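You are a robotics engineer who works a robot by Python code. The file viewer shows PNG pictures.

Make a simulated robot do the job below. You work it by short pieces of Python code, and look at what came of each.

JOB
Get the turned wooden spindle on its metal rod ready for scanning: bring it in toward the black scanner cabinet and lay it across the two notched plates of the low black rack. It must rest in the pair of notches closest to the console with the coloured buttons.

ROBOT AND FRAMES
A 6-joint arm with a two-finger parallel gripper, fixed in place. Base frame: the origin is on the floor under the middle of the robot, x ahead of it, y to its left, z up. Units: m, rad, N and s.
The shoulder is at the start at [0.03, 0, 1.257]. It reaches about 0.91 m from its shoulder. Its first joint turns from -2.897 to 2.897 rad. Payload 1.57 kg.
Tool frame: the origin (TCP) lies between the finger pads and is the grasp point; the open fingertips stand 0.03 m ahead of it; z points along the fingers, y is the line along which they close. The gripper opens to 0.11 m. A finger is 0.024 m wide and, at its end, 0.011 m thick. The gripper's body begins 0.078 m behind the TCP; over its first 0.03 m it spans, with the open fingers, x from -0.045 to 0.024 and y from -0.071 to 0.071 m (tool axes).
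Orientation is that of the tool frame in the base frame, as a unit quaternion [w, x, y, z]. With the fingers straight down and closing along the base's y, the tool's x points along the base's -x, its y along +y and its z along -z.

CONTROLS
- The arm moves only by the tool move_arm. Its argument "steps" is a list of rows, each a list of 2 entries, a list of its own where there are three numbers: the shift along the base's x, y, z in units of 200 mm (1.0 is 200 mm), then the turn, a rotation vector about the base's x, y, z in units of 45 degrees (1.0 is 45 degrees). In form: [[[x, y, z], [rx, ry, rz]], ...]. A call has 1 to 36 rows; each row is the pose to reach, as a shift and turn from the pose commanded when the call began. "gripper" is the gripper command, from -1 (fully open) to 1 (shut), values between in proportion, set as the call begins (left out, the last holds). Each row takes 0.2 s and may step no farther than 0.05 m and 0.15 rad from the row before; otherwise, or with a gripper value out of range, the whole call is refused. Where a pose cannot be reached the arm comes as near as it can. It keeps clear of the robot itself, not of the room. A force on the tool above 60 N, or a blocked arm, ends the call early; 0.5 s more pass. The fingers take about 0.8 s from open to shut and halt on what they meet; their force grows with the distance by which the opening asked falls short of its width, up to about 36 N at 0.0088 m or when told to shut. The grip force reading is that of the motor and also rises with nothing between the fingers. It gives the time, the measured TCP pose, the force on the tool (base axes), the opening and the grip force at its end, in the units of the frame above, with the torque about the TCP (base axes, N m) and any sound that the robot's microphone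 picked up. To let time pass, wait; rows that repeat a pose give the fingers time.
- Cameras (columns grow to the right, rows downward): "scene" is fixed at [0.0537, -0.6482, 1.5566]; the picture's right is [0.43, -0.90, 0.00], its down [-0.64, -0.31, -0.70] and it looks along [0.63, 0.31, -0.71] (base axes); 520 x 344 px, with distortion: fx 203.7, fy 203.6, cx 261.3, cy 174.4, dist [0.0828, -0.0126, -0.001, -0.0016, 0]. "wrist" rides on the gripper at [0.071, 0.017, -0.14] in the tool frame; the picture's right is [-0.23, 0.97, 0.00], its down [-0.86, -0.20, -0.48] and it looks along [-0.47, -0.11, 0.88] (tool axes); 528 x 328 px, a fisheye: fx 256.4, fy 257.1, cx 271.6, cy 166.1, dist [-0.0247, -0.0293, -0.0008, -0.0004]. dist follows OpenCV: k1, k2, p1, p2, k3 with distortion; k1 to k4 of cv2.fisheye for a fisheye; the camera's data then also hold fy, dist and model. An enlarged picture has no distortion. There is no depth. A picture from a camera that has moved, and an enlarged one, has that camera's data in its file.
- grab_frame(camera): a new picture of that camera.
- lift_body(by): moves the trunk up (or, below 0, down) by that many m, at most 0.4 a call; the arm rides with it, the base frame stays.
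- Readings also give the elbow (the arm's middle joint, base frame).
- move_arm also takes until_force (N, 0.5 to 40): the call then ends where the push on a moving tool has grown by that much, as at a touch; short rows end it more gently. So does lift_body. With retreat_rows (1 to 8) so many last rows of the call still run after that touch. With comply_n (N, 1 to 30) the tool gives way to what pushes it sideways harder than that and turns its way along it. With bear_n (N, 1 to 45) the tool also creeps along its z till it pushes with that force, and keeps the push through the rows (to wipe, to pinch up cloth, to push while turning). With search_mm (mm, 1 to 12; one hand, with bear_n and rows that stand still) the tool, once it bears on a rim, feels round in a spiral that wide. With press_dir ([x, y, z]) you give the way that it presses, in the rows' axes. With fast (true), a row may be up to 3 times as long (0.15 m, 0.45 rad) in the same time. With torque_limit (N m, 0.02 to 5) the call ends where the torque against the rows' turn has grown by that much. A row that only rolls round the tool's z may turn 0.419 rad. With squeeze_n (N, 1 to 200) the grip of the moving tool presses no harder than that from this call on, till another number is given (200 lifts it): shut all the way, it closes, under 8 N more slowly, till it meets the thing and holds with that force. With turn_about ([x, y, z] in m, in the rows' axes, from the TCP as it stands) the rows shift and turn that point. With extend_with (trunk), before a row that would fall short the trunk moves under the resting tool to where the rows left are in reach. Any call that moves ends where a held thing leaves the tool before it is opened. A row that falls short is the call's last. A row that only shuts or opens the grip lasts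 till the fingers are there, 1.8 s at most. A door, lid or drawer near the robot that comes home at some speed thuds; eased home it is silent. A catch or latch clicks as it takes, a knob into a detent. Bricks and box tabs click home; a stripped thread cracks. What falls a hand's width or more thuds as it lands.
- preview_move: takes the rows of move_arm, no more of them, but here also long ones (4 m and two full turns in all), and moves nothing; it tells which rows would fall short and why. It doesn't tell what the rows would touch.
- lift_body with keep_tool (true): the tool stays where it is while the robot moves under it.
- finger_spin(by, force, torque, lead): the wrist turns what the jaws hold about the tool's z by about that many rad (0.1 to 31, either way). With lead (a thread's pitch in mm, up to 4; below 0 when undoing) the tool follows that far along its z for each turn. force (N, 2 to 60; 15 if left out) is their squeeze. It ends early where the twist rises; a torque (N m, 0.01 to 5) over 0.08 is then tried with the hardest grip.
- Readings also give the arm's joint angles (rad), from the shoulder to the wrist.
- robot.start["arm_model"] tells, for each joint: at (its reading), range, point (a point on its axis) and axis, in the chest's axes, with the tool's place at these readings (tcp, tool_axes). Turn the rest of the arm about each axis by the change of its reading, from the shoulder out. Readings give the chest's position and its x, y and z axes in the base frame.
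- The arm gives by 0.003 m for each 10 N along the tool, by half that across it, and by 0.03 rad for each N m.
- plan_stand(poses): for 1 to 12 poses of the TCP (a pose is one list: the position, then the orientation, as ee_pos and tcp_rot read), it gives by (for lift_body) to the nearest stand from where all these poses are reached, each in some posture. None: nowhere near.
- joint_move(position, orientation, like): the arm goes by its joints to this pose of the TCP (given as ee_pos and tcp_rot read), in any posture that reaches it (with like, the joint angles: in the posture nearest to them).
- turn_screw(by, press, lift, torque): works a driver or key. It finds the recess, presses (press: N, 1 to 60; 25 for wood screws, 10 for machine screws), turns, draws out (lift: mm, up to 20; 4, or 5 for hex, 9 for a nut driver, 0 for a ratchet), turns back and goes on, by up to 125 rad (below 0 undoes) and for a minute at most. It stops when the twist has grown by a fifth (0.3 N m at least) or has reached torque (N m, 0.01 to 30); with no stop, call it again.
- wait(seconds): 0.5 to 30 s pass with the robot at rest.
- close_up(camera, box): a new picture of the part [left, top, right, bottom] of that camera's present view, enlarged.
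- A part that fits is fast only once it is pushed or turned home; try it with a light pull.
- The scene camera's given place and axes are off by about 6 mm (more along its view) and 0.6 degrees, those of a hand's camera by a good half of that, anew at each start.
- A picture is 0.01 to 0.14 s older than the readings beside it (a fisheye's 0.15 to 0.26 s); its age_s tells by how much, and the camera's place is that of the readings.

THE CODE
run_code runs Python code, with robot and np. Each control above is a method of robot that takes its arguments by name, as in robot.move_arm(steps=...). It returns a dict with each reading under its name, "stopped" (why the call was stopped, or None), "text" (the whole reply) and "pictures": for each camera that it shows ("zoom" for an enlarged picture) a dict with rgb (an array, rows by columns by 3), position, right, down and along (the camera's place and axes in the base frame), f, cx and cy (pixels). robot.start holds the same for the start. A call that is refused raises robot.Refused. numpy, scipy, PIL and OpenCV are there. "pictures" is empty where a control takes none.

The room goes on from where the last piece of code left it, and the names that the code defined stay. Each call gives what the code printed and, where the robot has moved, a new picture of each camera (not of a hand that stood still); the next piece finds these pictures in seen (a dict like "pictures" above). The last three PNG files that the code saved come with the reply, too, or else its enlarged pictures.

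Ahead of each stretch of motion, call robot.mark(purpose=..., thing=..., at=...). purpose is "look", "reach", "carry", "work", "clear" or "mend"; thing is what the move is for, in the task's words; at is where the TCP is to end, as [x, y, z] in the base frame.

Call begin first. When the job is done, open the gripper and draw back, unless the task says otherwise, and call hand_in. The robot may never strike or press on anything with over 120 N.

Request:
begin()

```text
The code runs in /workdir/runs/start0.
t: 0.0
ee_pos: [0.3033, 0.1201, 1.0799]
tcp_rot: [0.0, 0.0, 1.0, 0.0]
force: [-0.6, 0.2, -0.3]
moment: [0.05, -0.01, 0.01]
width: 0.1103
finger_force: 0.1
joint angles: [-0.412, 0.227, 0.0, 2.41, -0.148, 0.585, 0.264]
elbow: [0.1353, 0.0433, 1.5864]
trunk travel left (down, up): [-0.25, 0.34]
chest position: [-0.0001, 0.0001, 1.2572]
chest axes: [[1.0, 0.0, 0.0], [0.0, 1.0, 0.0], [0.0, 0.0, 1.0]]
at 0 s; pictures: scene, wrist
```

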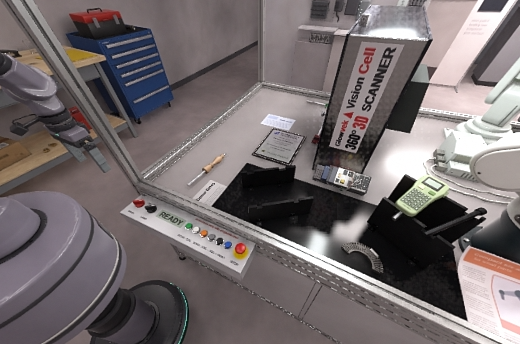

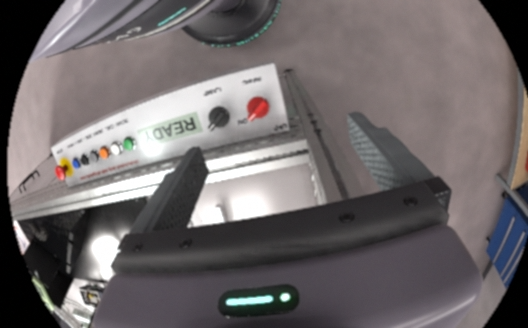

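```python
print(robot.start.keys())
for k,v in robot.start.items():
    if k!='pictures': print(k,v)
for c,p in robot.start['pictures'].items():
    print(c,{k:(v if k!='rgb' else v.shape) for k,v in p.items()})
from PIL import Image
z1=robot.close_up(camera='scene',box=[170,130,330,236])
z2=robot.close_up(camera='scene',box=[175,145,255,198])
z3=robot.close_up(camera='scene',box=[230,155,326,228])
for z in (z1,z2,z3):
    p=z['pictures']['zoom'];print({k:(v if k!='rgb' else v.shape) for k,v in p.items()})
```

```text
dict_keys(['stopped', 'text', 't', 'ee_pos', 'tcp_rot', 'force', 'moment', 'width', 'finger_force', 'joint angles', 'elbow', 'trunk travel left (down, up)', 'chest position', 'chest axes', 'pictures', 'arm_model'])
stopped None
text t: 0.0
ee_pos: [0.3033, 0.1201, 1.0799]
tcp_rot: [0.0, 0.0, 1.0, 0.0]
force: [-0.6, 0.2, -0.3]
moment: [0.05, -0.01, 0.01]
width: 0.1103
finger_force: 0.1
joint angles: [-0.412, 0.227, 0.0, 2.41, -0.148, 0.585, 0.264]
elbow: [0.1353, 0.0433, 1.5864]
trunk travel left (down, up): [-0.25, 0.34]
chest position: [-0.0001, 0.0001, 1.2572]
chest axes: [[1.0, 0.0, 0.0], [0.0, 1.0, 0.0], [0.0, 0.0, 1.0]]
t 0.0
ee_pos [0.3033, 0.1201, 1.0799]
tcp_rot [0.0, 0.0, 1.0, 0.0]
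force [-0.6, 0.2, -0.3]
moment [0.05, -0.01, 0.01]
width 0.1103
finger_force 0.1
joint angles [-0.412, 0.227, 0.0, 2.41, -0.148, 0.585, 0.264]
elbow [0.1353, 0.0433, 1.5864]
trunk travel left (down, up) [-0.25, 0.34]
chest position [-0.0001, 0.0001, 1.2572]
chest axes [[1.0, 0.0, 0.0], [0.0, 1.0, 0.0], [0.0, 0.0, 1.0]]
arm_model {'at': [-0.41242, 0.22689, 0.0, 2.41082, -0.14923, 0.58399, 0.26302], 'range': [[-2.86234, 2.86234], [-1.46608, 2.05949], [0.0, 0.0], [0.03491, 2.56563], [-2.86234, 2.86234], [-2.86234, 2.86234], [-3.00197, 3.00197]], 'point': [[0.03, 0.0, -0.1619], [0.03, 0.0, 0.0], [0.0512, 0.0093, 0.1003], [0.1333, 0.0452, 0.3262], [0.2074, 0.0776, 0.255], [0.3027, 0.1193, 0.0664], [0.3027, 0.1193, -0.0036]], 'axis': [[0.0, 0.0, -1.0], [-0.4008, 0.9162, 0.0], [0.0, 0.0, 0.0], [-0.4008, 0.9162, 0.0], [0.4423, 0.1935, -0.8757], [-0.2252, 0.8362, -0.5001], [-0.0001, 0.0, -1.0]], 'slides': [False, False, False, False, False, False, False], 'tcp': [0.3027, 0.1193, -0.1766], 'tool_axes': [[-1.0, 0.0001, 0.0001], [0.0001, 1.0, 0.0], [-0.0001, 0.0, -1.0]]}
scene {'position': array([ 0.0537, -0.6482,  1.5566]), 'right': array([ 0.435 , -0.9004,  0.    ]), 'down': array([-0.6407, -0.3095, -0.7026]), 'along': array([ 0.6326,  0.3056, -0.7116]), 'f': 203.7, 'cx': 261.3, 'cy': 174.4, 'fy': 203.6, 'dist': array([ 0.0828, -0.0126, -0.001 , -0.0016,  0.    ]), 'model': 'radial', 'age_s': 0.022, 'rgb': (344, 520, 3)}
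wrist {'position': array([0.2322, 0.1361, 1.22  ]), 'right': array([ 2.276e-01,  9.737e-01, -1.000e-04]), 'down': array([ 0.855 , -0.1998,  0.4785]), 'along': array([ 0.466, -0.109, -0.878]), 'f': 256.4, 'cx': 271.6, 'cy': 166.1, 'fy': 257.1, 'dist': array([-0.0247, -0.0293, -0.0008, -0.0004]), 'model': 'fisheye', 'age_s': 0.165, 'rgb': (328, 528, 3)}
{'position': array([ 0.0537, -0.6482,  1.5566]), 'right': array([ 0.435 , -0.9004,  0.    ]), 'down': array([-0.6407, -0.3095, -0.7026]), 'along': array([ 0.6326,  0.3056, -0.7116]), 'f': 670.0, 'cx': 295.3, 'cy': 145.1, 'age_s': 0.022, 'rgb': (347, 520, 3)}
{'position': array([ 0.0537, -0.6482,  1.5566]), 'right': array([ 0.435 , -0.9004,  0.    ]), 'down': array([-0.6407, -0.3095, -0.7026]), 'along': array([ 0.6326,  0.3056, -0.7116]), 'f': 1335.1, 'cx': 558.7, 'cy': 192.2, 'age_s': 0.022, 'rgb': (347, 520, 3)}
{'position': array([ 0.0537, -0.6482,  1.5566]), 'right': array([ 0.435 , -0.9004,  0.    ]), 'down': array([-0.6407, -0.3095, -0.7026]), 'along': array([ 0.6326,  0.3056, -0.7116]), 'f': 970.9, 'cx': 181.2, 'cy': 92.3, 'age_s': 0.022, 'rgb': (347, 520, 3)}
at 0 s; pictures: 002_zoom.png, 003_zoom.png, 004_zoom.png
```

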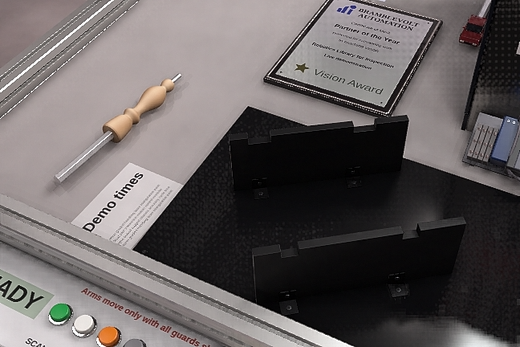

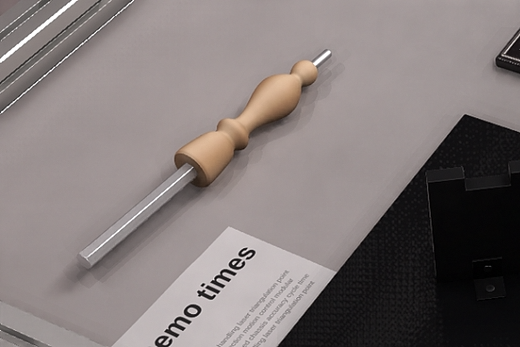

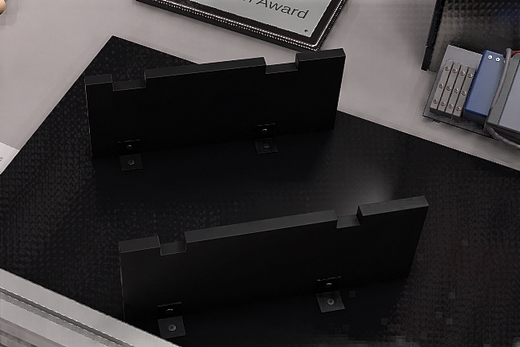

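```python
import cv2
def save(p,name,s=2,gamma=1.0):
    im=p['rgb'].astype(np.float32)/255
    im=(np.clip(im,0,1)**gamma*255).astype(np.uint8)
    im=cv2.resize(im,None,fx=s,fy=s,interpolation=cv2.INTER_CUBIC)
    Image.fromarray(im).save(name)
S0=robot.start['pictures']['scene'];W0=robot.start['pictures']['wrist']
save(S0,'s0.png',3,0.8)
save(W0,'w0.png',3)
Z1,Z2,Z3=[z['pictures']['zoom'] for z in (z1,z2,z3)]
save(Z3,'z3.png',3,0.5)
```

```text
at 0 s; pictures: s0.png, w0.png, z3.png
```

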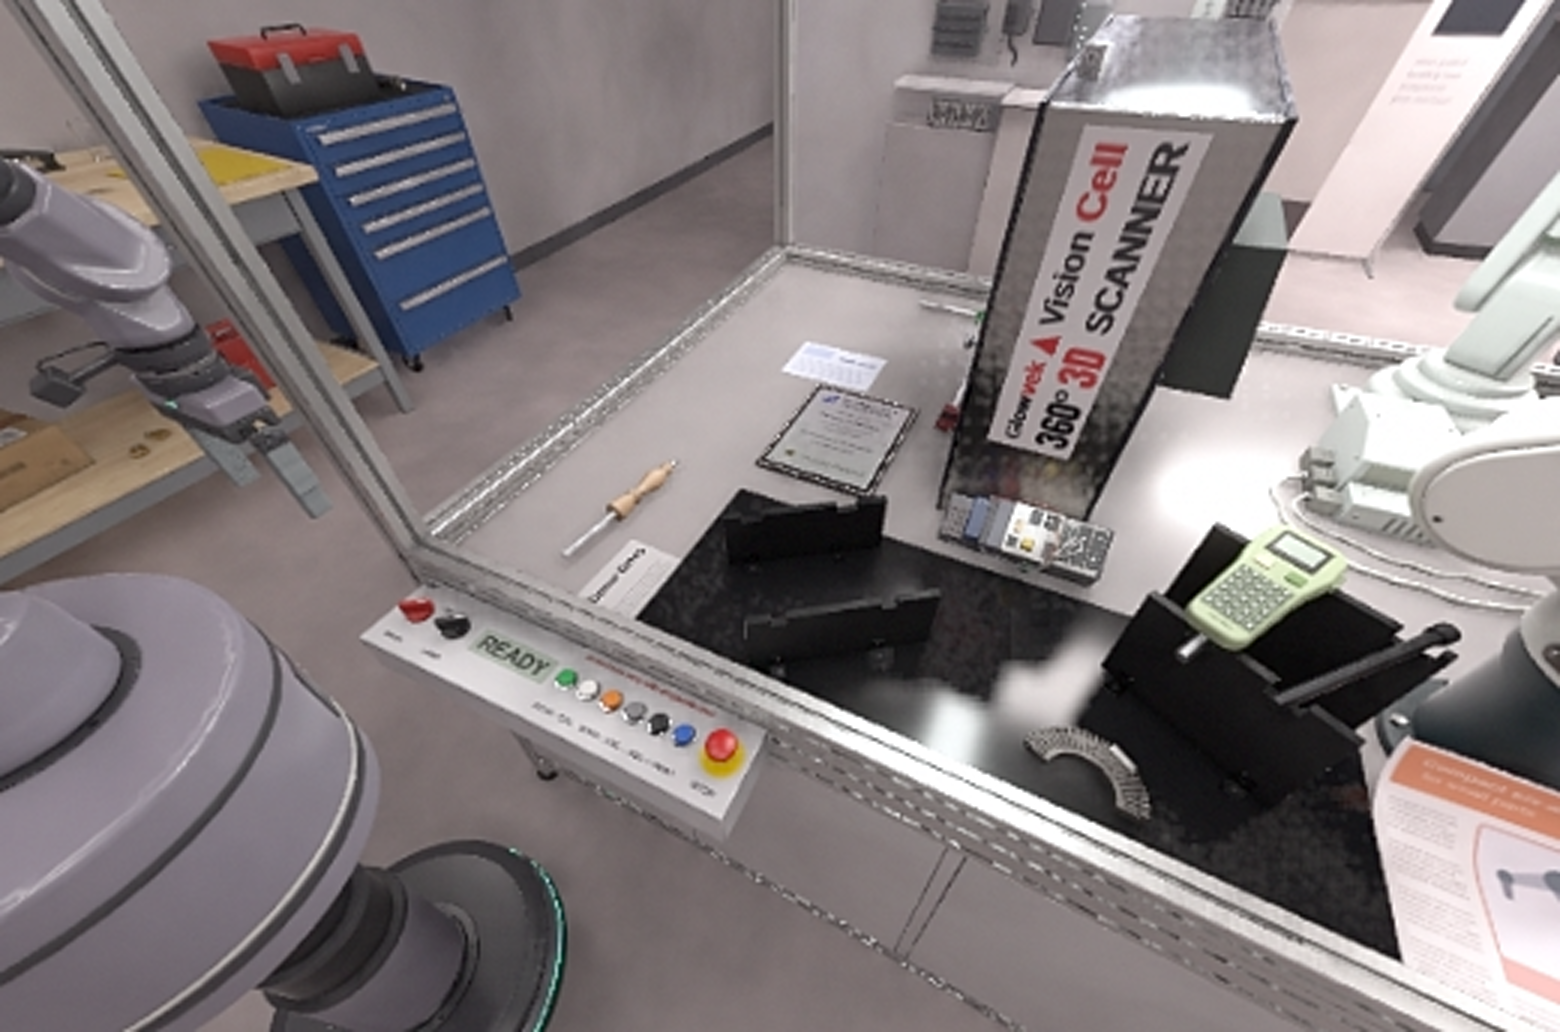

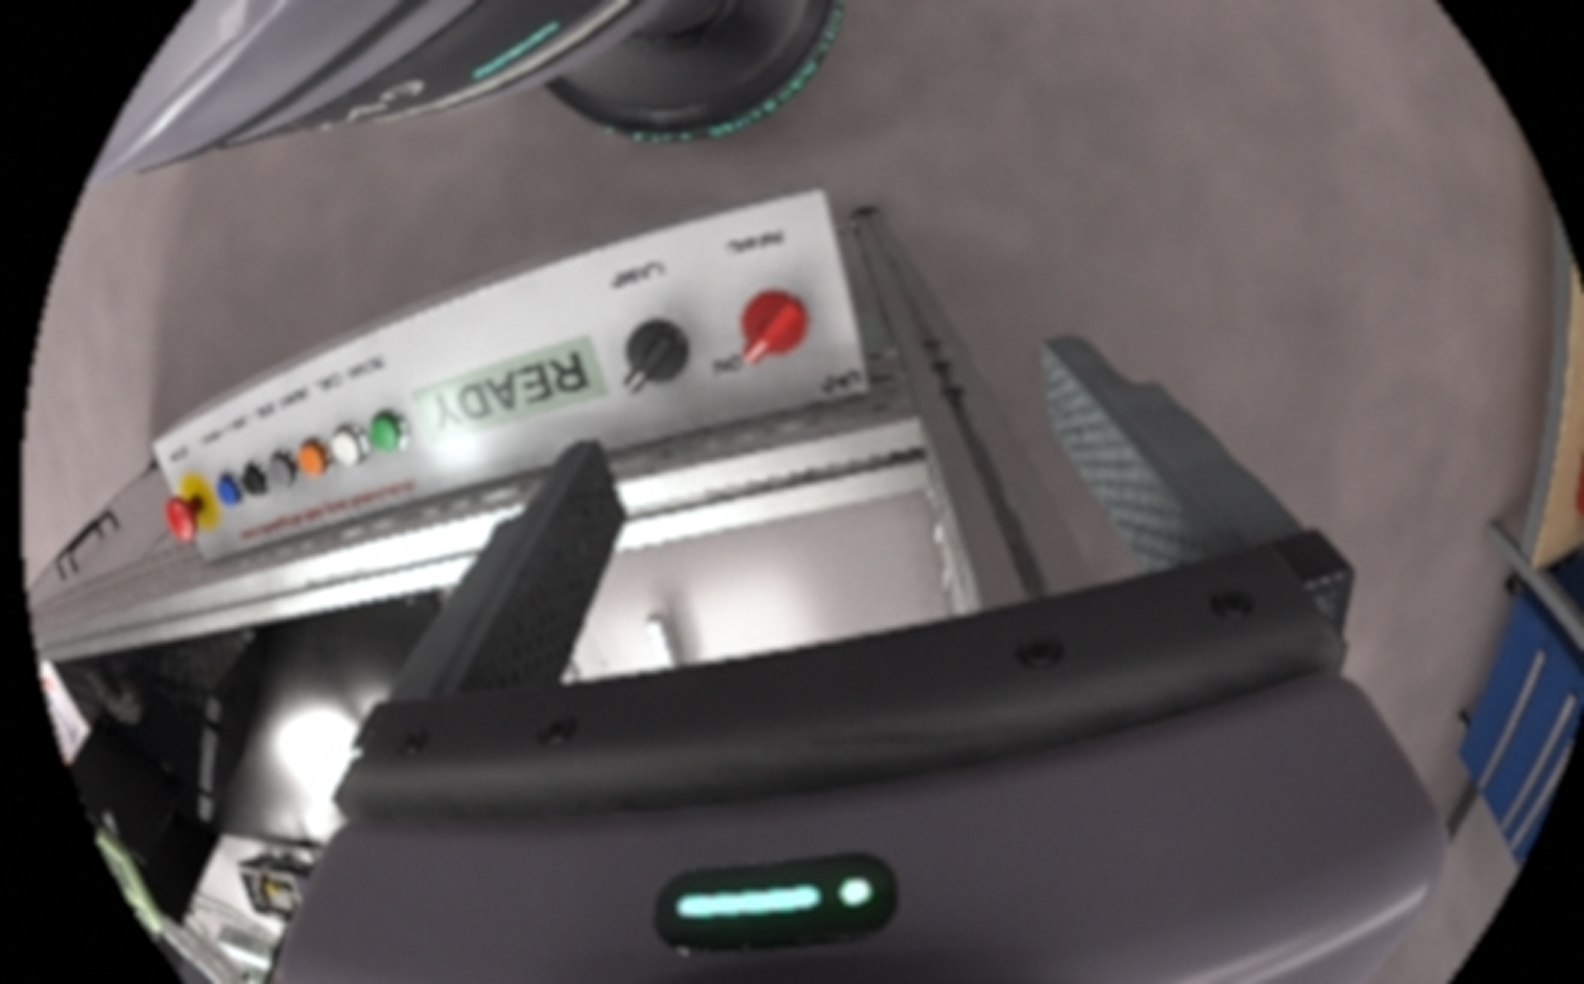

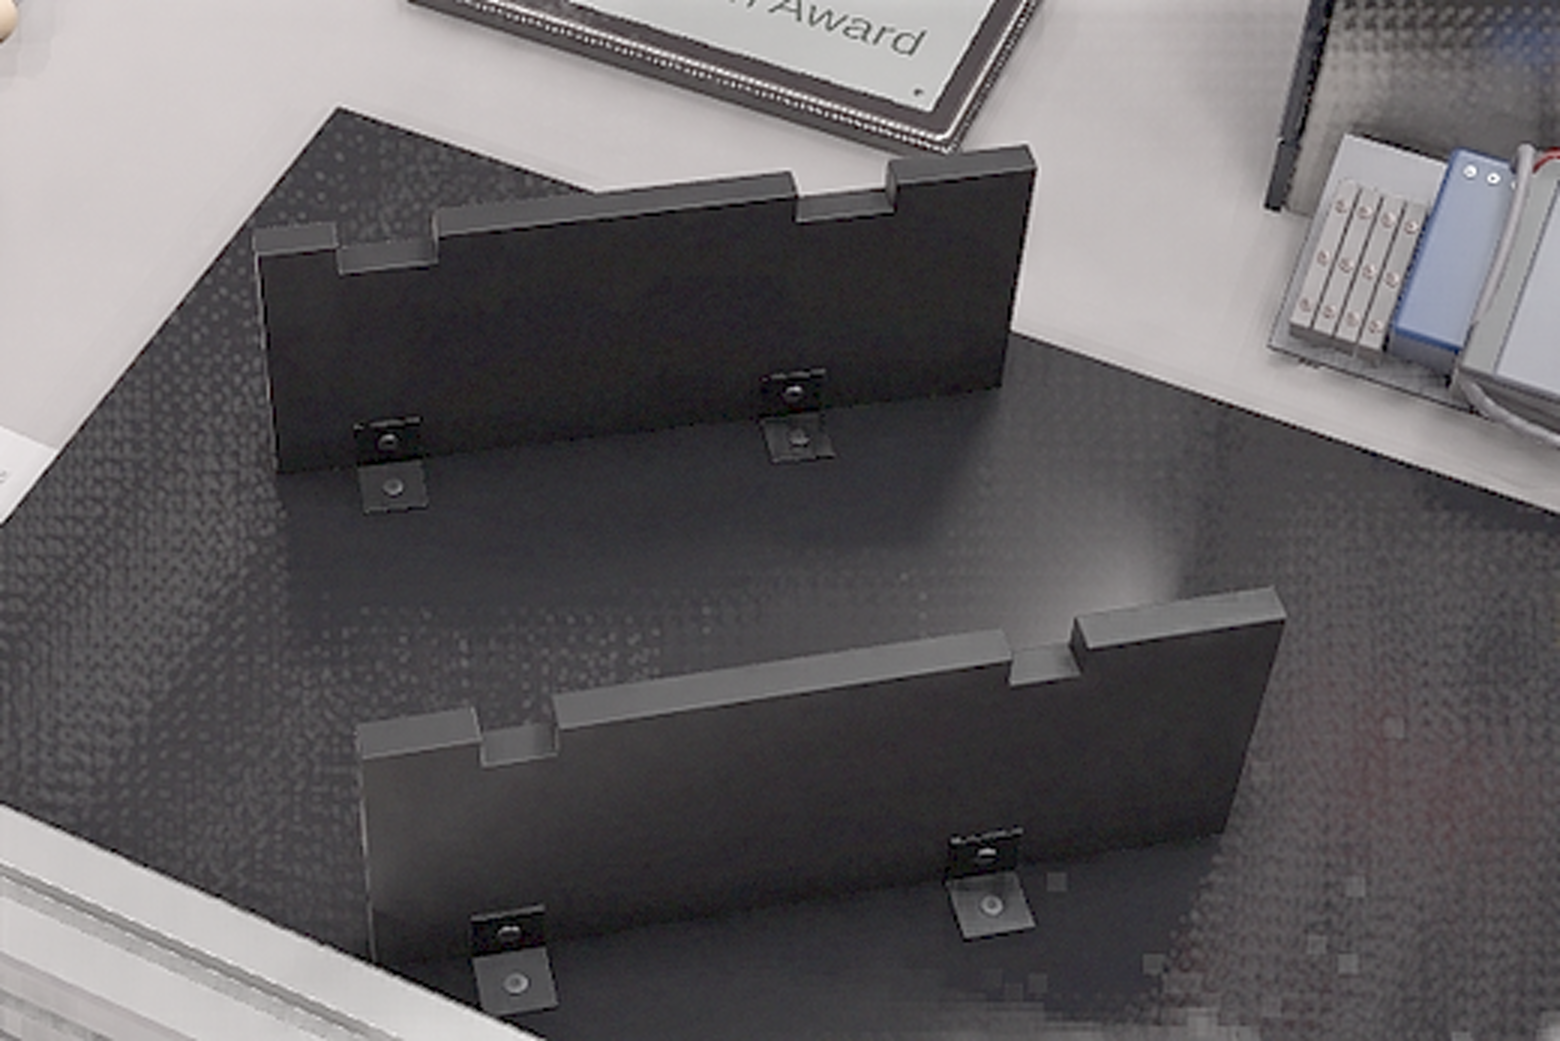

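```python
def ray(p,u,v):
    f=p['f'];fy=p.get('fy',f)
    K=np.array([[f,0,p['cx']],[0,fy,p['cy']],[0,0,1.]])
    pt=np.array([[[u,v]]],float)
    m=p.get('model')
    if m=='fisheye': x,y=cv2.fisheye.undistortPoints(pt,K,np.array(p['dist'],float))[0,0]
    elif m=='radial': x,y=cv2.undistortPointsIter(pt,K,np.array(p['dist'],float),None,None,(3,100,1e-9))[0,0]
    else: x,y=(u-p['cx'])/f,(v-p['cy'])/fy
    d=x*np.array(p['right'])+y*np.array(p['down'])+np.array(p['along'])
    return np.array(p['position']),d/np.linalg.norm(d)
def proj(p,X):
    X=np.atleast_2d(X)-np.array(p['position'])
    c=np.stack([X@np.array(p['right']),X@np.array(p['down']),X@np.array(p['along'])],1)
    f=p['f'];fy=p.get('fy',f)
    K=np.array([[f,0,p['cx']],[0,fy,p['cy']],[0,0,1.]])
    m=p.get('model')
    if m=='fisheye': return cv2.fisheye.projectPoints(c[None],np.zeros(3),np.zeros(3),K,np.array(p['dist'],float))[0][0]
    D=np.array(p['dist'],float) if m=='radial' else np.zeros(5)
    return cv2.projectPoints(c,np.zeros(3),np.zeros(3),K,D)[0][:,0]
def tri(*rs):
    A=np.zeros((3,3));b=np.zeros(3)
    for o,d in rs:
        M=np.eye(3)-np.outer(d,d);A+=M;b+=M@o
    X=np.linalg.solve(A,b)
    return X,[float(np.linalg.norm(np.cross(X-o,d))) for o,d in rs]
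def atz(r,z):
    o,d=r;return o+d*(z-o[2])/d[2]
def s3(u,v,s=3): return ((u+0.5)/s-0.5,(v+0.5)/s-0.5)
np.set_printoptions(precision=4,suppress=True)
pairs={'red':((416,607),(775,320)),'black':((452,624),(658,349)),'green':((566,678),(384,431)),'orange':((611,699),(311,458)),'blue':((684,734),(229,489)),'stop':((721,743),(180,517)),
'cornerFL':((361,637),(823,191)),'cornerFR':((724,835),(153,440)),'rodend':((566,553),(655,622))}
for k,(a,b) in pairs.items():
    print(k,*tri(ray(S0,*s3(*a)),ray(W0,*s3(*b))))
zs=[robot.close_up(camera='wrist',box=[170,130,350,242]),robot.close_up(camera='scene',box=[110,150,200,210]),robot.close_up(camera='scene',box=[0,0,180,200])]
for i,z in enumerate(zs): save(z['pictures']['zoom'],f'a{i}.png',2)
```

```text
red [0.3315 0.0893 0.8084] [0.004693764855587158, 0.00469376485558709]
black [0.3315 0.0205 0.807 ] [0.004992806544429065, 0.004992806544429179]
green [ 0.332  -0.1829  0.8028] [0.005448009981737238, 0.005448009981737423]
orange [ 0.3323 -0.2582  0.8035] [0.005698828056394221, 0.005698828056394357]
blue [ 0.3331 -0.3715  0.7999] [0.005228475936359049, 0.00522847593635897]
stop [ 0.3332 -0.4281  0.825 ] [0.004665335083335288, 0.00466533508333529]
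cornerFL [0.2684 0.1313 0.7899] [0.005675486059639289, 0.005675486059639469]
cornerFR [ 0.2612 -0.4748  0.783 ] [0.010321158876772416, 0.010321158876772258]
rodend [ 0.5059 -0.0394  0.817 ] [0.0055560074500100995, 0.005556007450009982]
at 0 s; pictures: a0.png, a1.png, a2.png
```

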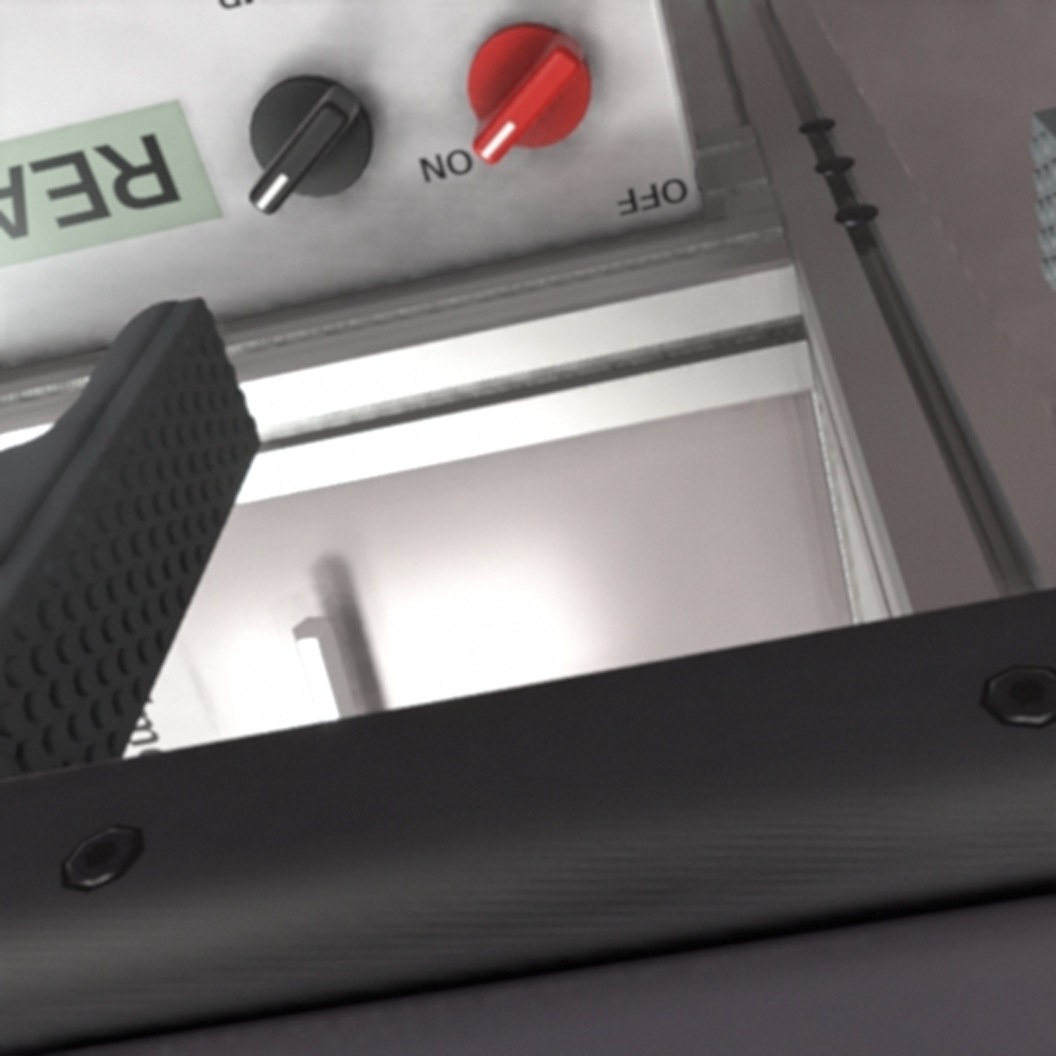

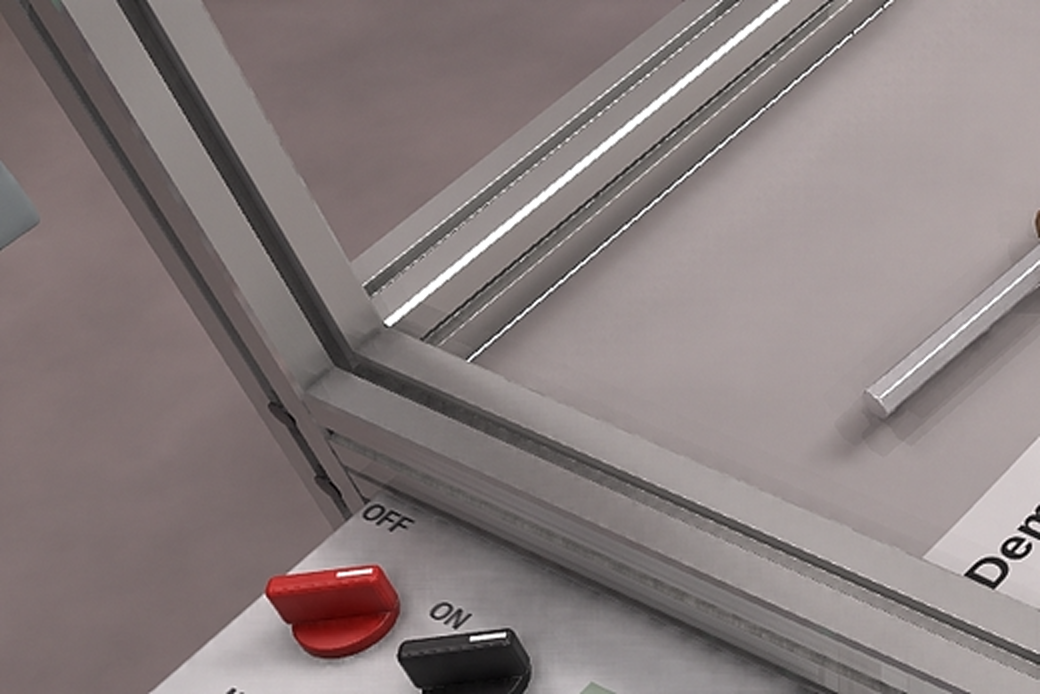

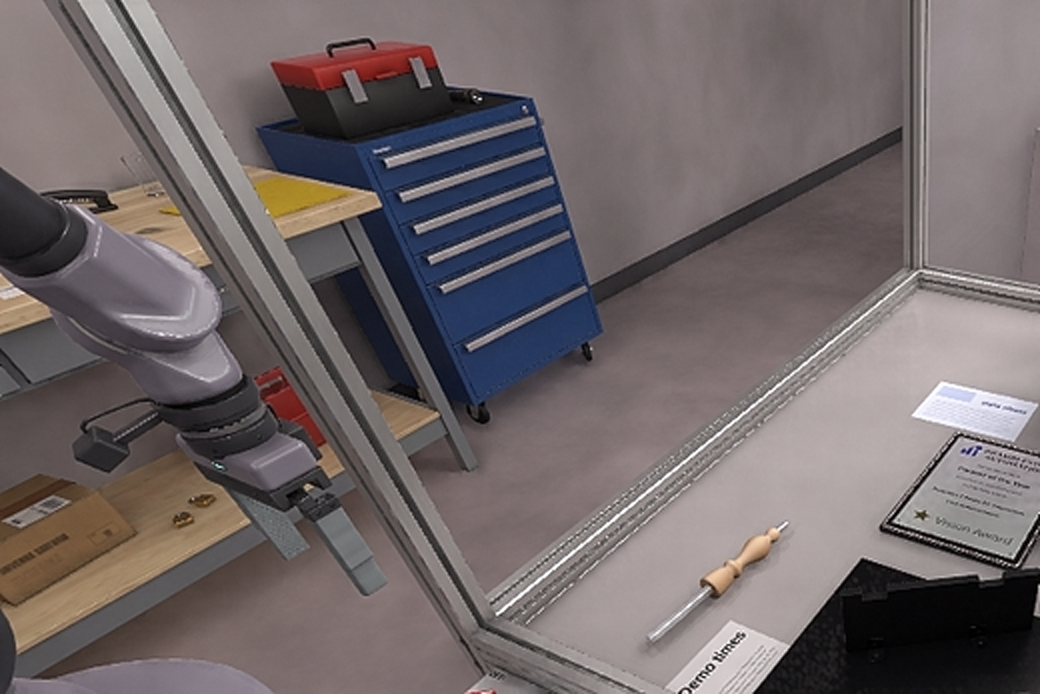

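```python
A0,A1,A2=[z['pictures']['zoom'] for z in zs]
print(A0['rgb'].shape,A1['rgb'].shape)
def r2(p,u,v,s=2): return ray(p,*s3(u,v,s))
print('post inner-front corner at rail top',tri(r2(A0,795,265),r2(A1,303,392)))
print('post inner-back corner at rail top',tri(r2(A0,810,388),r2(A1,385,326)))
print('rod end',tri(r2(A0,312,630),r2(A1,876,405)))
print('redknob mark',tri(r2(A0,500,140),r2(A1,355,573)))
print('blk mark',tri(r2(A0,275,190),r2(A1,489,637)))
for zt in (0.78,0.79,0.80):
    print('table',zt)
    print(' rod end',atz(ray(Z2,85,261),zt+0.02),'wood start',atz(ray(Z2,190,171),zt+0.02),'bulge',atz(ray(Z2,280,94),zt+0.02),'tip',atz(ray(Z2,328,53),zt+0.02))
    for nm,(a,b) in {'farL':((279,470),(257,254)),'farR':((1001,386),(1035,168)),'nearR':((1224,831),(1284,618))}.items():
        B=atz(r2(Z3,*a,3),zt+0.002); T,e=tri((B,np.array([0,0,1.])),r2(Z3,*b,3))
        print(' ',nm,B,T,e)
```

```text
(528, 528, 3) (347, 520, 3)
post inner-front corner at rail top (array([0.3933, 0.1554, 0.8376]), [0.007058003815847894, 0.0070580038158480915])
post inner-back corner at rail top (array([0.4337, 0.1527, 0.8401]), [0.00704311615309604, 0.00704311615309609])
rod end (array([ 0.5049, -0.0384,  0.8132]), [0.007817507498295078, 0.007817507498295061])
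redknob mark (array([0.3418, 0.078 , 0.8203]), [0.006902704190412544, 0.006902704190412565])
blk mark (array([0.3416, 0.0078, 0.8203]), [0.006663087833614462, 0.006663087833614499])
table 0.78
 rod end [ 0.5042 -0.0319  0.8   ] wood start [ 0.6182 -0.0442  0.8   ] bulge [ 0.7289 -0.0562  0.8   ] tip [ 0.7936 -0.0633  0.8   ]
  farL [ 0.6165 -0.2728  0.782 ] [ 0.6164 -0.2728  0.889 ] [9.986720651812965e-05, 9.98672065180193e-05]
  farR [ 0.7646 -0.4875  0.782 ] [ 0.7645 -0.4872  0.8896] [0.000316620187804307, 0.0003166201878042267]
  nearR [ 0.6151 -0.6145  0.782 ] [ 0.615  -0.6142  0.8899] [0.00030644424082332147, 0.00030644424082317283]
table 0.79
 rod end [ 0.4982 -0.0401  0.81  ] wood start [ 0.6108 -0.0522  0.81  ] bulge [ 0.72   -0.0641  0.81  ] tip [ 0.7838 -0.0711  0.81  ]
  farL [ 0.6092 -0.2777  0.792 ] [ 0.6092 -0.2776  0.8976] [9.857793196965258e-05, 9.857793196971965e-05]
  farR [ 0.7554 -0.4896  0.792 ] [ 0.7553 -0.4893  0.8982] [0.00031253265633253056, 0.0003125326563324491]
  nearR [ 0.6078 -0.6149  0.792 ] [ 0.6078 -0.6146  0.8985] [0.00030248807969721547, 0.0003024880796971666]
table 0.8
 rod end [ 0.4923 -0.0482  0.82  ] wood start [ 0.6033 -0.0602  0.82  ] bulge [ 0.711  -0.0719  0.82  ] tip [ 0.774  -0.0788  0.82  ]
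  farL [ 0.602  -0.2825  0.802 ] [ 0.6019 -0.2824  0.9062] [9.728865742131423e-05, 9.728865742130475e-05]
  farR [ 0.7462 -0.4917  0.802 ] [ 0.7461 -0.4914  0.9068] [0.0003084451248606754, 0.0003084451248606884]
  nearR [ 0.6006 -0.6153  0.802 ] [ 0.6006 -0.615   0.9071] [0.00029853191857111624, 0.0002985319185711532]
at 0 s; pictures: none, as the robot has not moved
```

```python
zs=[robot.close_up(camera='scene',box=[180,146,234,192]),robot.close_up(camera='scene',box=[236,160,304,196]),robot.close_up(camera='scene',box=[243,190,318,228])]
B0,B1,B2=[z['pictures']['zoom'] for z in zs]
for i,p in enumerate((B0,B1,B2)):
    print(p['rgb'].shape,p['f']); save(p,f'b{i}.png',3,[1,.5,.5][i])
```

```text
(347, 520, 3) 1539.7
(347, 520, 3) 1560.7
(347, 520, 3) 1418.7
at 0 s; pictures: b0.png, b1.png, b2.png
```

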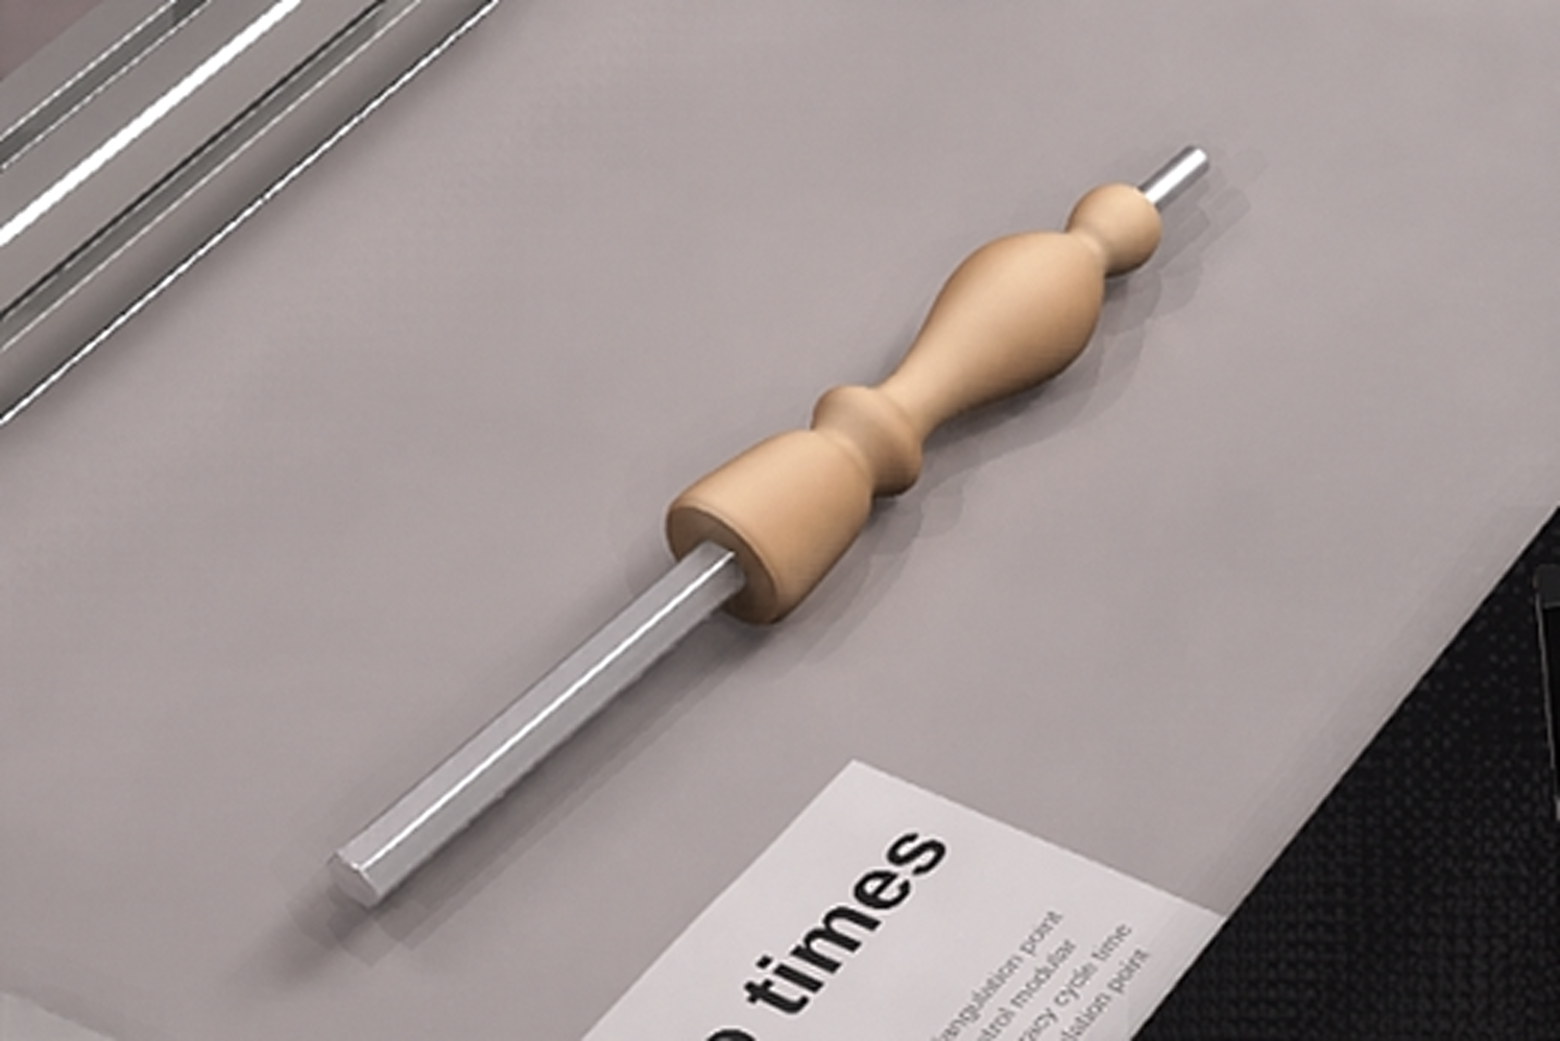

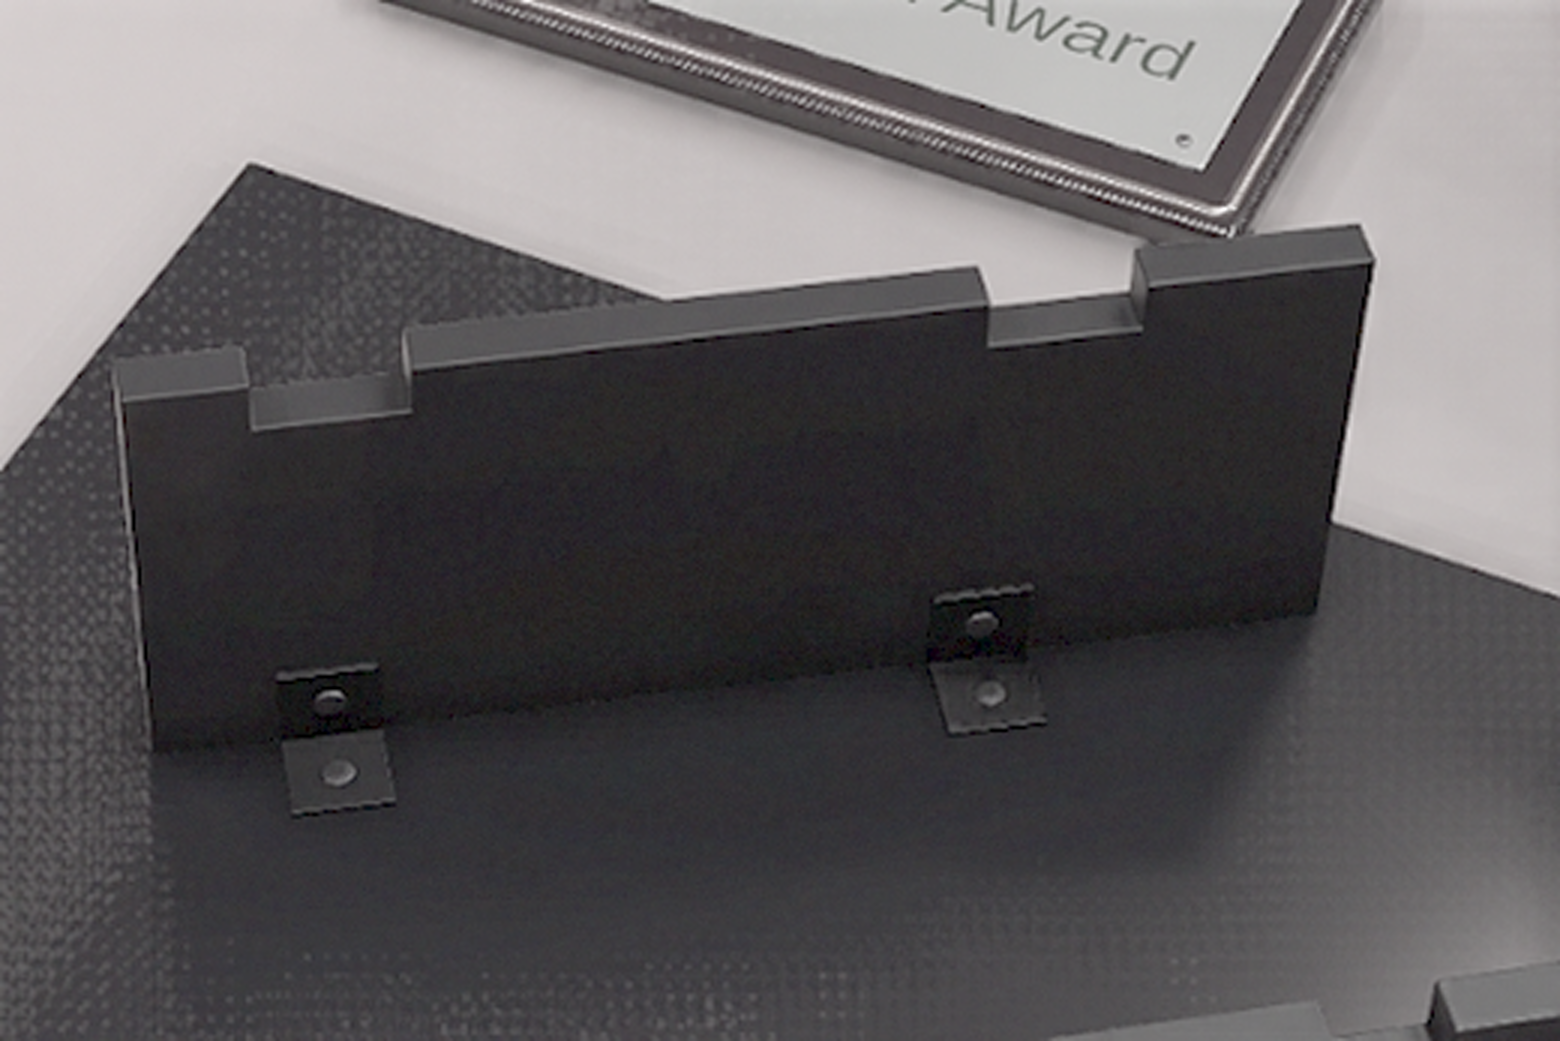

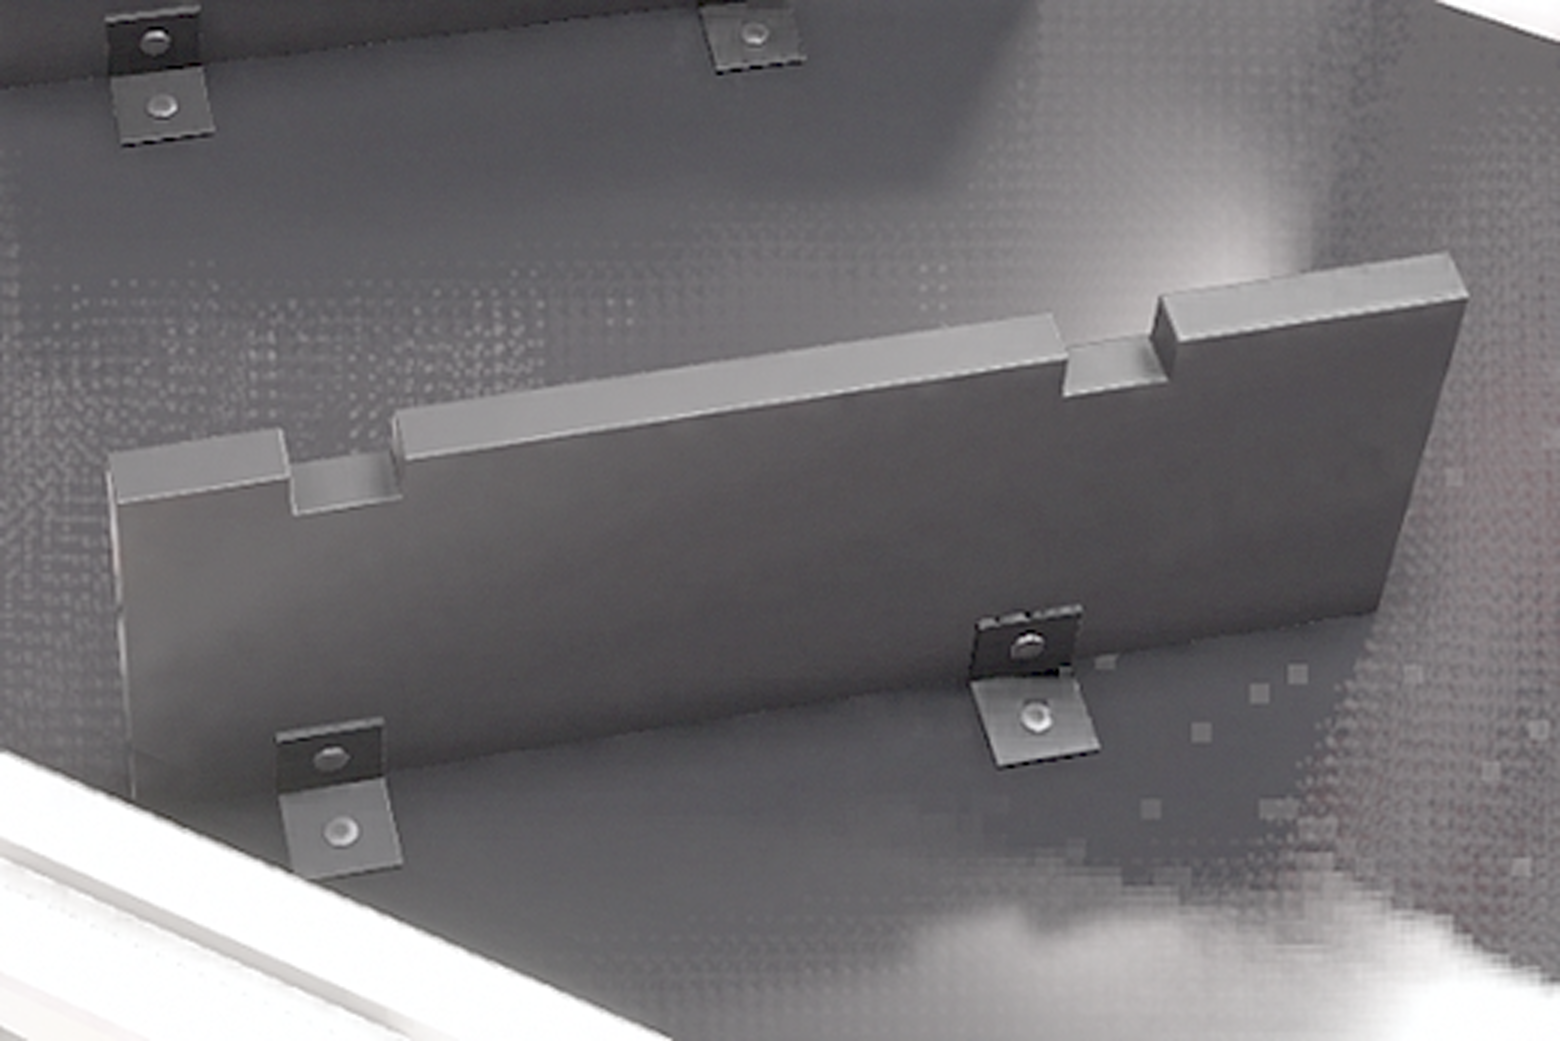

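```python
def r3(p,u,v): return ray(p,*s3(u,v,3))
zt=0.79;ztop=0.898
far={'L_f':(121,402),'L_b':(115,360),'n1a_f':(247,388),'n1a_b':(242,348),'n1b_f':(411,370),'n1b_b':(406,327),'n2a_f':(988,305),'n2a_b':(976,267),'n2b_f':(1147,287),'n2b_b':(1135,249),'R_f':(1373,262),'R_b':(1359,225)}
near={'L_f':(117,502),'L_b':(110,455),'n1a_f':(289,476),'n1a_b':(280,430),'n1b_f':(404,459),'n1b_b':(396,411),'n2a_f':(1066,357),'n2a_b':(1051,314),'n2b_f':(1179,340),'n2b_b':(1161,296),'R_f':(1467,296),'R_b':(1448,254)}
F={k:atz(r3(B1,*v),ztop) for k,v in far.items()};N={k:atz(r3(B2,*v),ztop) for k,v in near.items()}
e=F['R_f']-F['L_f']+N['R_f']-N['L_f'];e/=np.linalg.norm(e);n=np.array([-e[1],e[0],0]);print(e,n,np.degrees(np.arctan2(n[1],n[0])))
for k in far: print(k,F[k],round(F[k]@e,4),round(F[k]@n,4),'|',N[k],round(N[k]@e,4),round(N[k]@n,4))
print('depth far',tri((F['n1a_f'],np.array([0,0,1.])),r3(B1,251,430)),'near',tri((N['n1a_f'],np.array([0,0,1.])),r3(B2,294,514)))
za=zt+0.02
P0=atz(r3(B0,352,879),za);P1=atz(r3(B0,1197,157),za);ax=(P1-P0);L=np.linalg.norm(ax);ax/=L;print(P0,P1,L,np.degrees(np.arctan2(ax[1],ax[0])))
def prof(u,v):
    o,d=r3(B0,u,v);X,er=tri((o,d),(P0,ax));return round((X-P0)@ax,4),round(er[0]*2,4)
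for pt in [(500,709),(540,777),(668,512),(770,622),(740,458),(850,555),(810,428),(873,495),(825,395),(915,480),(880,385),(925,438),(930,320),(1010,392),(985,245),(1085,340),(1068,231),(1106,273),(1090,193),(1155,250),(1140,187),(1158,207)]:
    print(pt,prof(*pt))
```

```text
[ 0.5823 -0.813   0.    ] [0.813  0.5823 0.    ] 35.611364761970925
L_f [ 0.6083 -0.2785  0.898 ] 0.5806 0.3323 | [ 0.4517 -0.4007  0.898 ] 0.5888 0.1339
L_b [ 0.6181 -0.2715  0.898 ] 0.5806 0.3445 | [ 0.4606 -0.3944  0.898 ] 0.5888 0.1448
n1a_f [ 0.6227 -0.2992  0.898 ] 0.6058 0.332 | [ 0.471 -0.427  0.898] 0.6214 0.1342
n1a_b [ 0.6323 -0.2928  0.898 ] 0.6062 0.3435 | [ 0.4797 -0.4207  0.898 ] 0.6214 0.145
n1b_f [ 0.6415 -0.3264  0.898 ] 0.6388 0.3315 | [ 0.4839 -0.4448  0.898 ] 0.6434 0.1344
n1b_b [ 0.6521 -0.3198  0.898 ] 0.6396 0.3439 | [ 0.4933 -0.4386  0.898 ] 0.6438 0.1456
n2a_f [ 0.7093 -0.4234  0.898 ] 0.7572 0.3301 | [ 0.561  -0.5493  0.898 ] 0.7732 0.1362
n2a_b [ 0.7186 -0.4169  0.898 ] 0.7574 0.3415 | [ 0.5696 -0.5432  0.898 ] 0.7732 0.1468
n2b_f [ 0.7283 -0.4506  0.898 ] 0.7904 0.3297 | [ 0.5743 -0.5676  0.898 ] 0.7959 0.1364
n2b_b [ 0.7379 -0.4443  0.898 ] 0.7909 0.3412 | [ 0.5831 -0.561   0.898 ] 0.7956 0.1474
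R_f [ 0.7555 -0.4897  0.898 ] 0.838 0.329 | [ 0.609  -0.6148  0.898 ] 0.8544 0.1372
R_b [ 0.7648 -0.4834  0.898 ] 0.8384 0.3403 | [ 0.6176 -0.6085  0.898 ] 0.8544 0.1478
depth far (array([ 0.6227, -0.2993,  0.8861]), [9.982166684716278e-05, 9.982166684708461e-05]) near (array([ 0.4711, -0.4274,  0.8857]), [0.00037874298470231215, 0.000378742984702254])
[ 0.4977 -0.0387  0.81  ] [ 0.7845 -0.0699  0.81  ] 0.28848576175292695 -6.2139688709164815
(500, 709) (np.float64(0.0512), 0.0072)
(540, 777) (np.float64(0.0471), 0.0097)
(668, 512) (np.float64(0.1137), 0.0167)
(770, 622) (np.float64(0.1138), 0.0173)
(740, 458) (np.float64(0.1366), 0.0156)
(850, 555) (np.float64(0.1406), 0.0178)
(810, 428) (np.float64(0.1554), 0.0105)
(873, 495) (np.float64(0.1558), 0.0108)
(825, 395) (np.float64(0.1642), 0.0141)
(915, 480) (np.float64(0.1668), 0.0146)
(880, 385) (np.float64(0.177), 0.0076)
(925, 438) (np.float64(0.1765), 0.0087)
(930, 320) (np.float64(0.1991), 0.0117)
(1010, 392) (np.float64(0.2022), 0.0136)
(985, 245) (np.float64(0.2245), 0.017)
(1085, 340) (np.float64(0.2278), 0.016)
(1068, 231) (np.float64(0.2451), 0.0067)
(1106, 273) (np.float64(0.2453), 0.0071)
(1090, 193) (np.float64(0.2573), 0.0103)
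(1155, 250) (np.float64(0.2605), 0.0107)
(1140, 187) (np.float64(0.2696), 0.0035)
(1158, 207) (np.float64(0.2697), 0.0031)
at 0 s; pictures: none, as the robot has not moved
```

```python
from scipy.spatial.transform import Rotation as R, Slerp
from scipy.interpolate import CubicSpline
def q2R(q): return R.from_quat([q[1],q[2],q[3],q[0]])
def R2q(r): q=r.as_quat();return [float(q[3]),float(q[0]),float(q[1]),float(q[2])]
Rdown=q2R([0,0,1,0])
def Ryaw(deg): return R.from_euler('z',deg,degrees=True)*Rdown
cmdP=np.array(robot.start['ee_pos']);cmdR=q2R(robot.start['tcp_rot'])
def bez(pts,t):
    pts=[np.array(p,float) for p in pts]
    while len(pts)>1: pts=[a*(1-t)+b*t for a,b in zip(pts,pts[1:])]
    return pts[0]
def path(ctrl,Rend,n,rot_win=(0,1)):
    pts=[cmdP]+list(ctrl)
    ts=np.linspace(0,1,400);C=np.array([bez(pts,t) for t in ts])
    s=np.r_[0,np.cumsum(np.linalg.norm(np.diff(C,axis=0),axis=1))];s/=s[-1]
    rv=(Rend*cmdR.inv()).as_rotvec();rows=[]
    for i in range(1,n+1):
        u=i/n;w=0.35*u+0.65*(3*u*u-2*u**3)
        P=np.array([np.interp(w,s,C[:,k]) for k in range(3)])
        a=np.clip((w-rot_win[0])/(rot_win[1]-rot_win[0]),0,1)
        rows.append([list(map(float,(P-cmdP)/0.2)),list(map(float,rv*a/(np.pi/4)))])
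    return rows
def show(rows):
    for r in rows: print(cmdP+np.array(r[0])*0.2,np.round(np.array(r[1])*45,1))
G=P0+ax*0.132;print(G)
pre=np.array([G[0]-0.005,G[1],0.93])
rows=path([[0.30,-0.03,1.08],[0.50,-0.05,1.06],[0.61,-0.052,1.0],pre],Ryaw(-6.2),13)
show(rows)
print(robot.preview_move(steps=rows)['text'])
print(robot.plan_stand(poses=[[G[0],G[1],0.82]+R2q(Ryaw(-6.2)),[0.5485,-0.38,0.905]+R2q(Ryaw(38.5)),[0.5485,-0.38,0.97]+R2q(Ryaw(38.5))])['text'])
def rel(P,Rr): return [list(map(float,(np.array(P)-cmdP)/0.2)),list(map(float,(Rr*cmdR.inv()).as_rotvec()/(np.pi/4)))]
print(robot.preview_move(steps=rows+[rel([G[0],G[1],0.82],Ryaw(-6.2)),rel([G[0],G[1],0.97],Ryaw(-6.2)),rel([0.5485,-0.38,0.97],Ryaw(38.5)),rel([0.5485,-0.38,0.90],Ryaw(38.5))])['text'])
```

```text
[ 0.6289 -0.053   0.81  ]
[0.3039 0.103  1.0798] [ 0.   0.  -0.2]
[0.3092 0.0776 1.0792] [ 0.   0.  -0.6]
[0.3237 0.048  1.0772] [ 0.  0. -1.]
[0.3496 0.0195 1.0731] [ 0.   0.  -1.6]
[ 0.3848 -0.0038  1.0664] [ 0.   0.  -2.2]
[ 0.4253 -0.0214  1.057 ] [ 0.   0.  -2.8]
[ 0.4679 -0.0339  1.0448] [ 0.   0.  -3.4]
[ 0.5097 -0.0423  1.0296] [ 0.  0. -4.]
[ 0.5481 -0.0476  1.0116] [ 0.   0.  -4.6]
[ 0.5806 -0.0506  0.9907] [ 0.   0.  -5.2]
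[ 0.6047 -0.0521  0.9681] [ 0.   0.  -5.6]
[ 0.6187 -0.0527  0.9463] [ 0.  0. -6.]
[ 0.6239 -0.053   0.93  ] [ 0.   0.  -6.2]
every row is in reach
by: None
every row is in reach
at 0 s; pictures: scene, wrist
```

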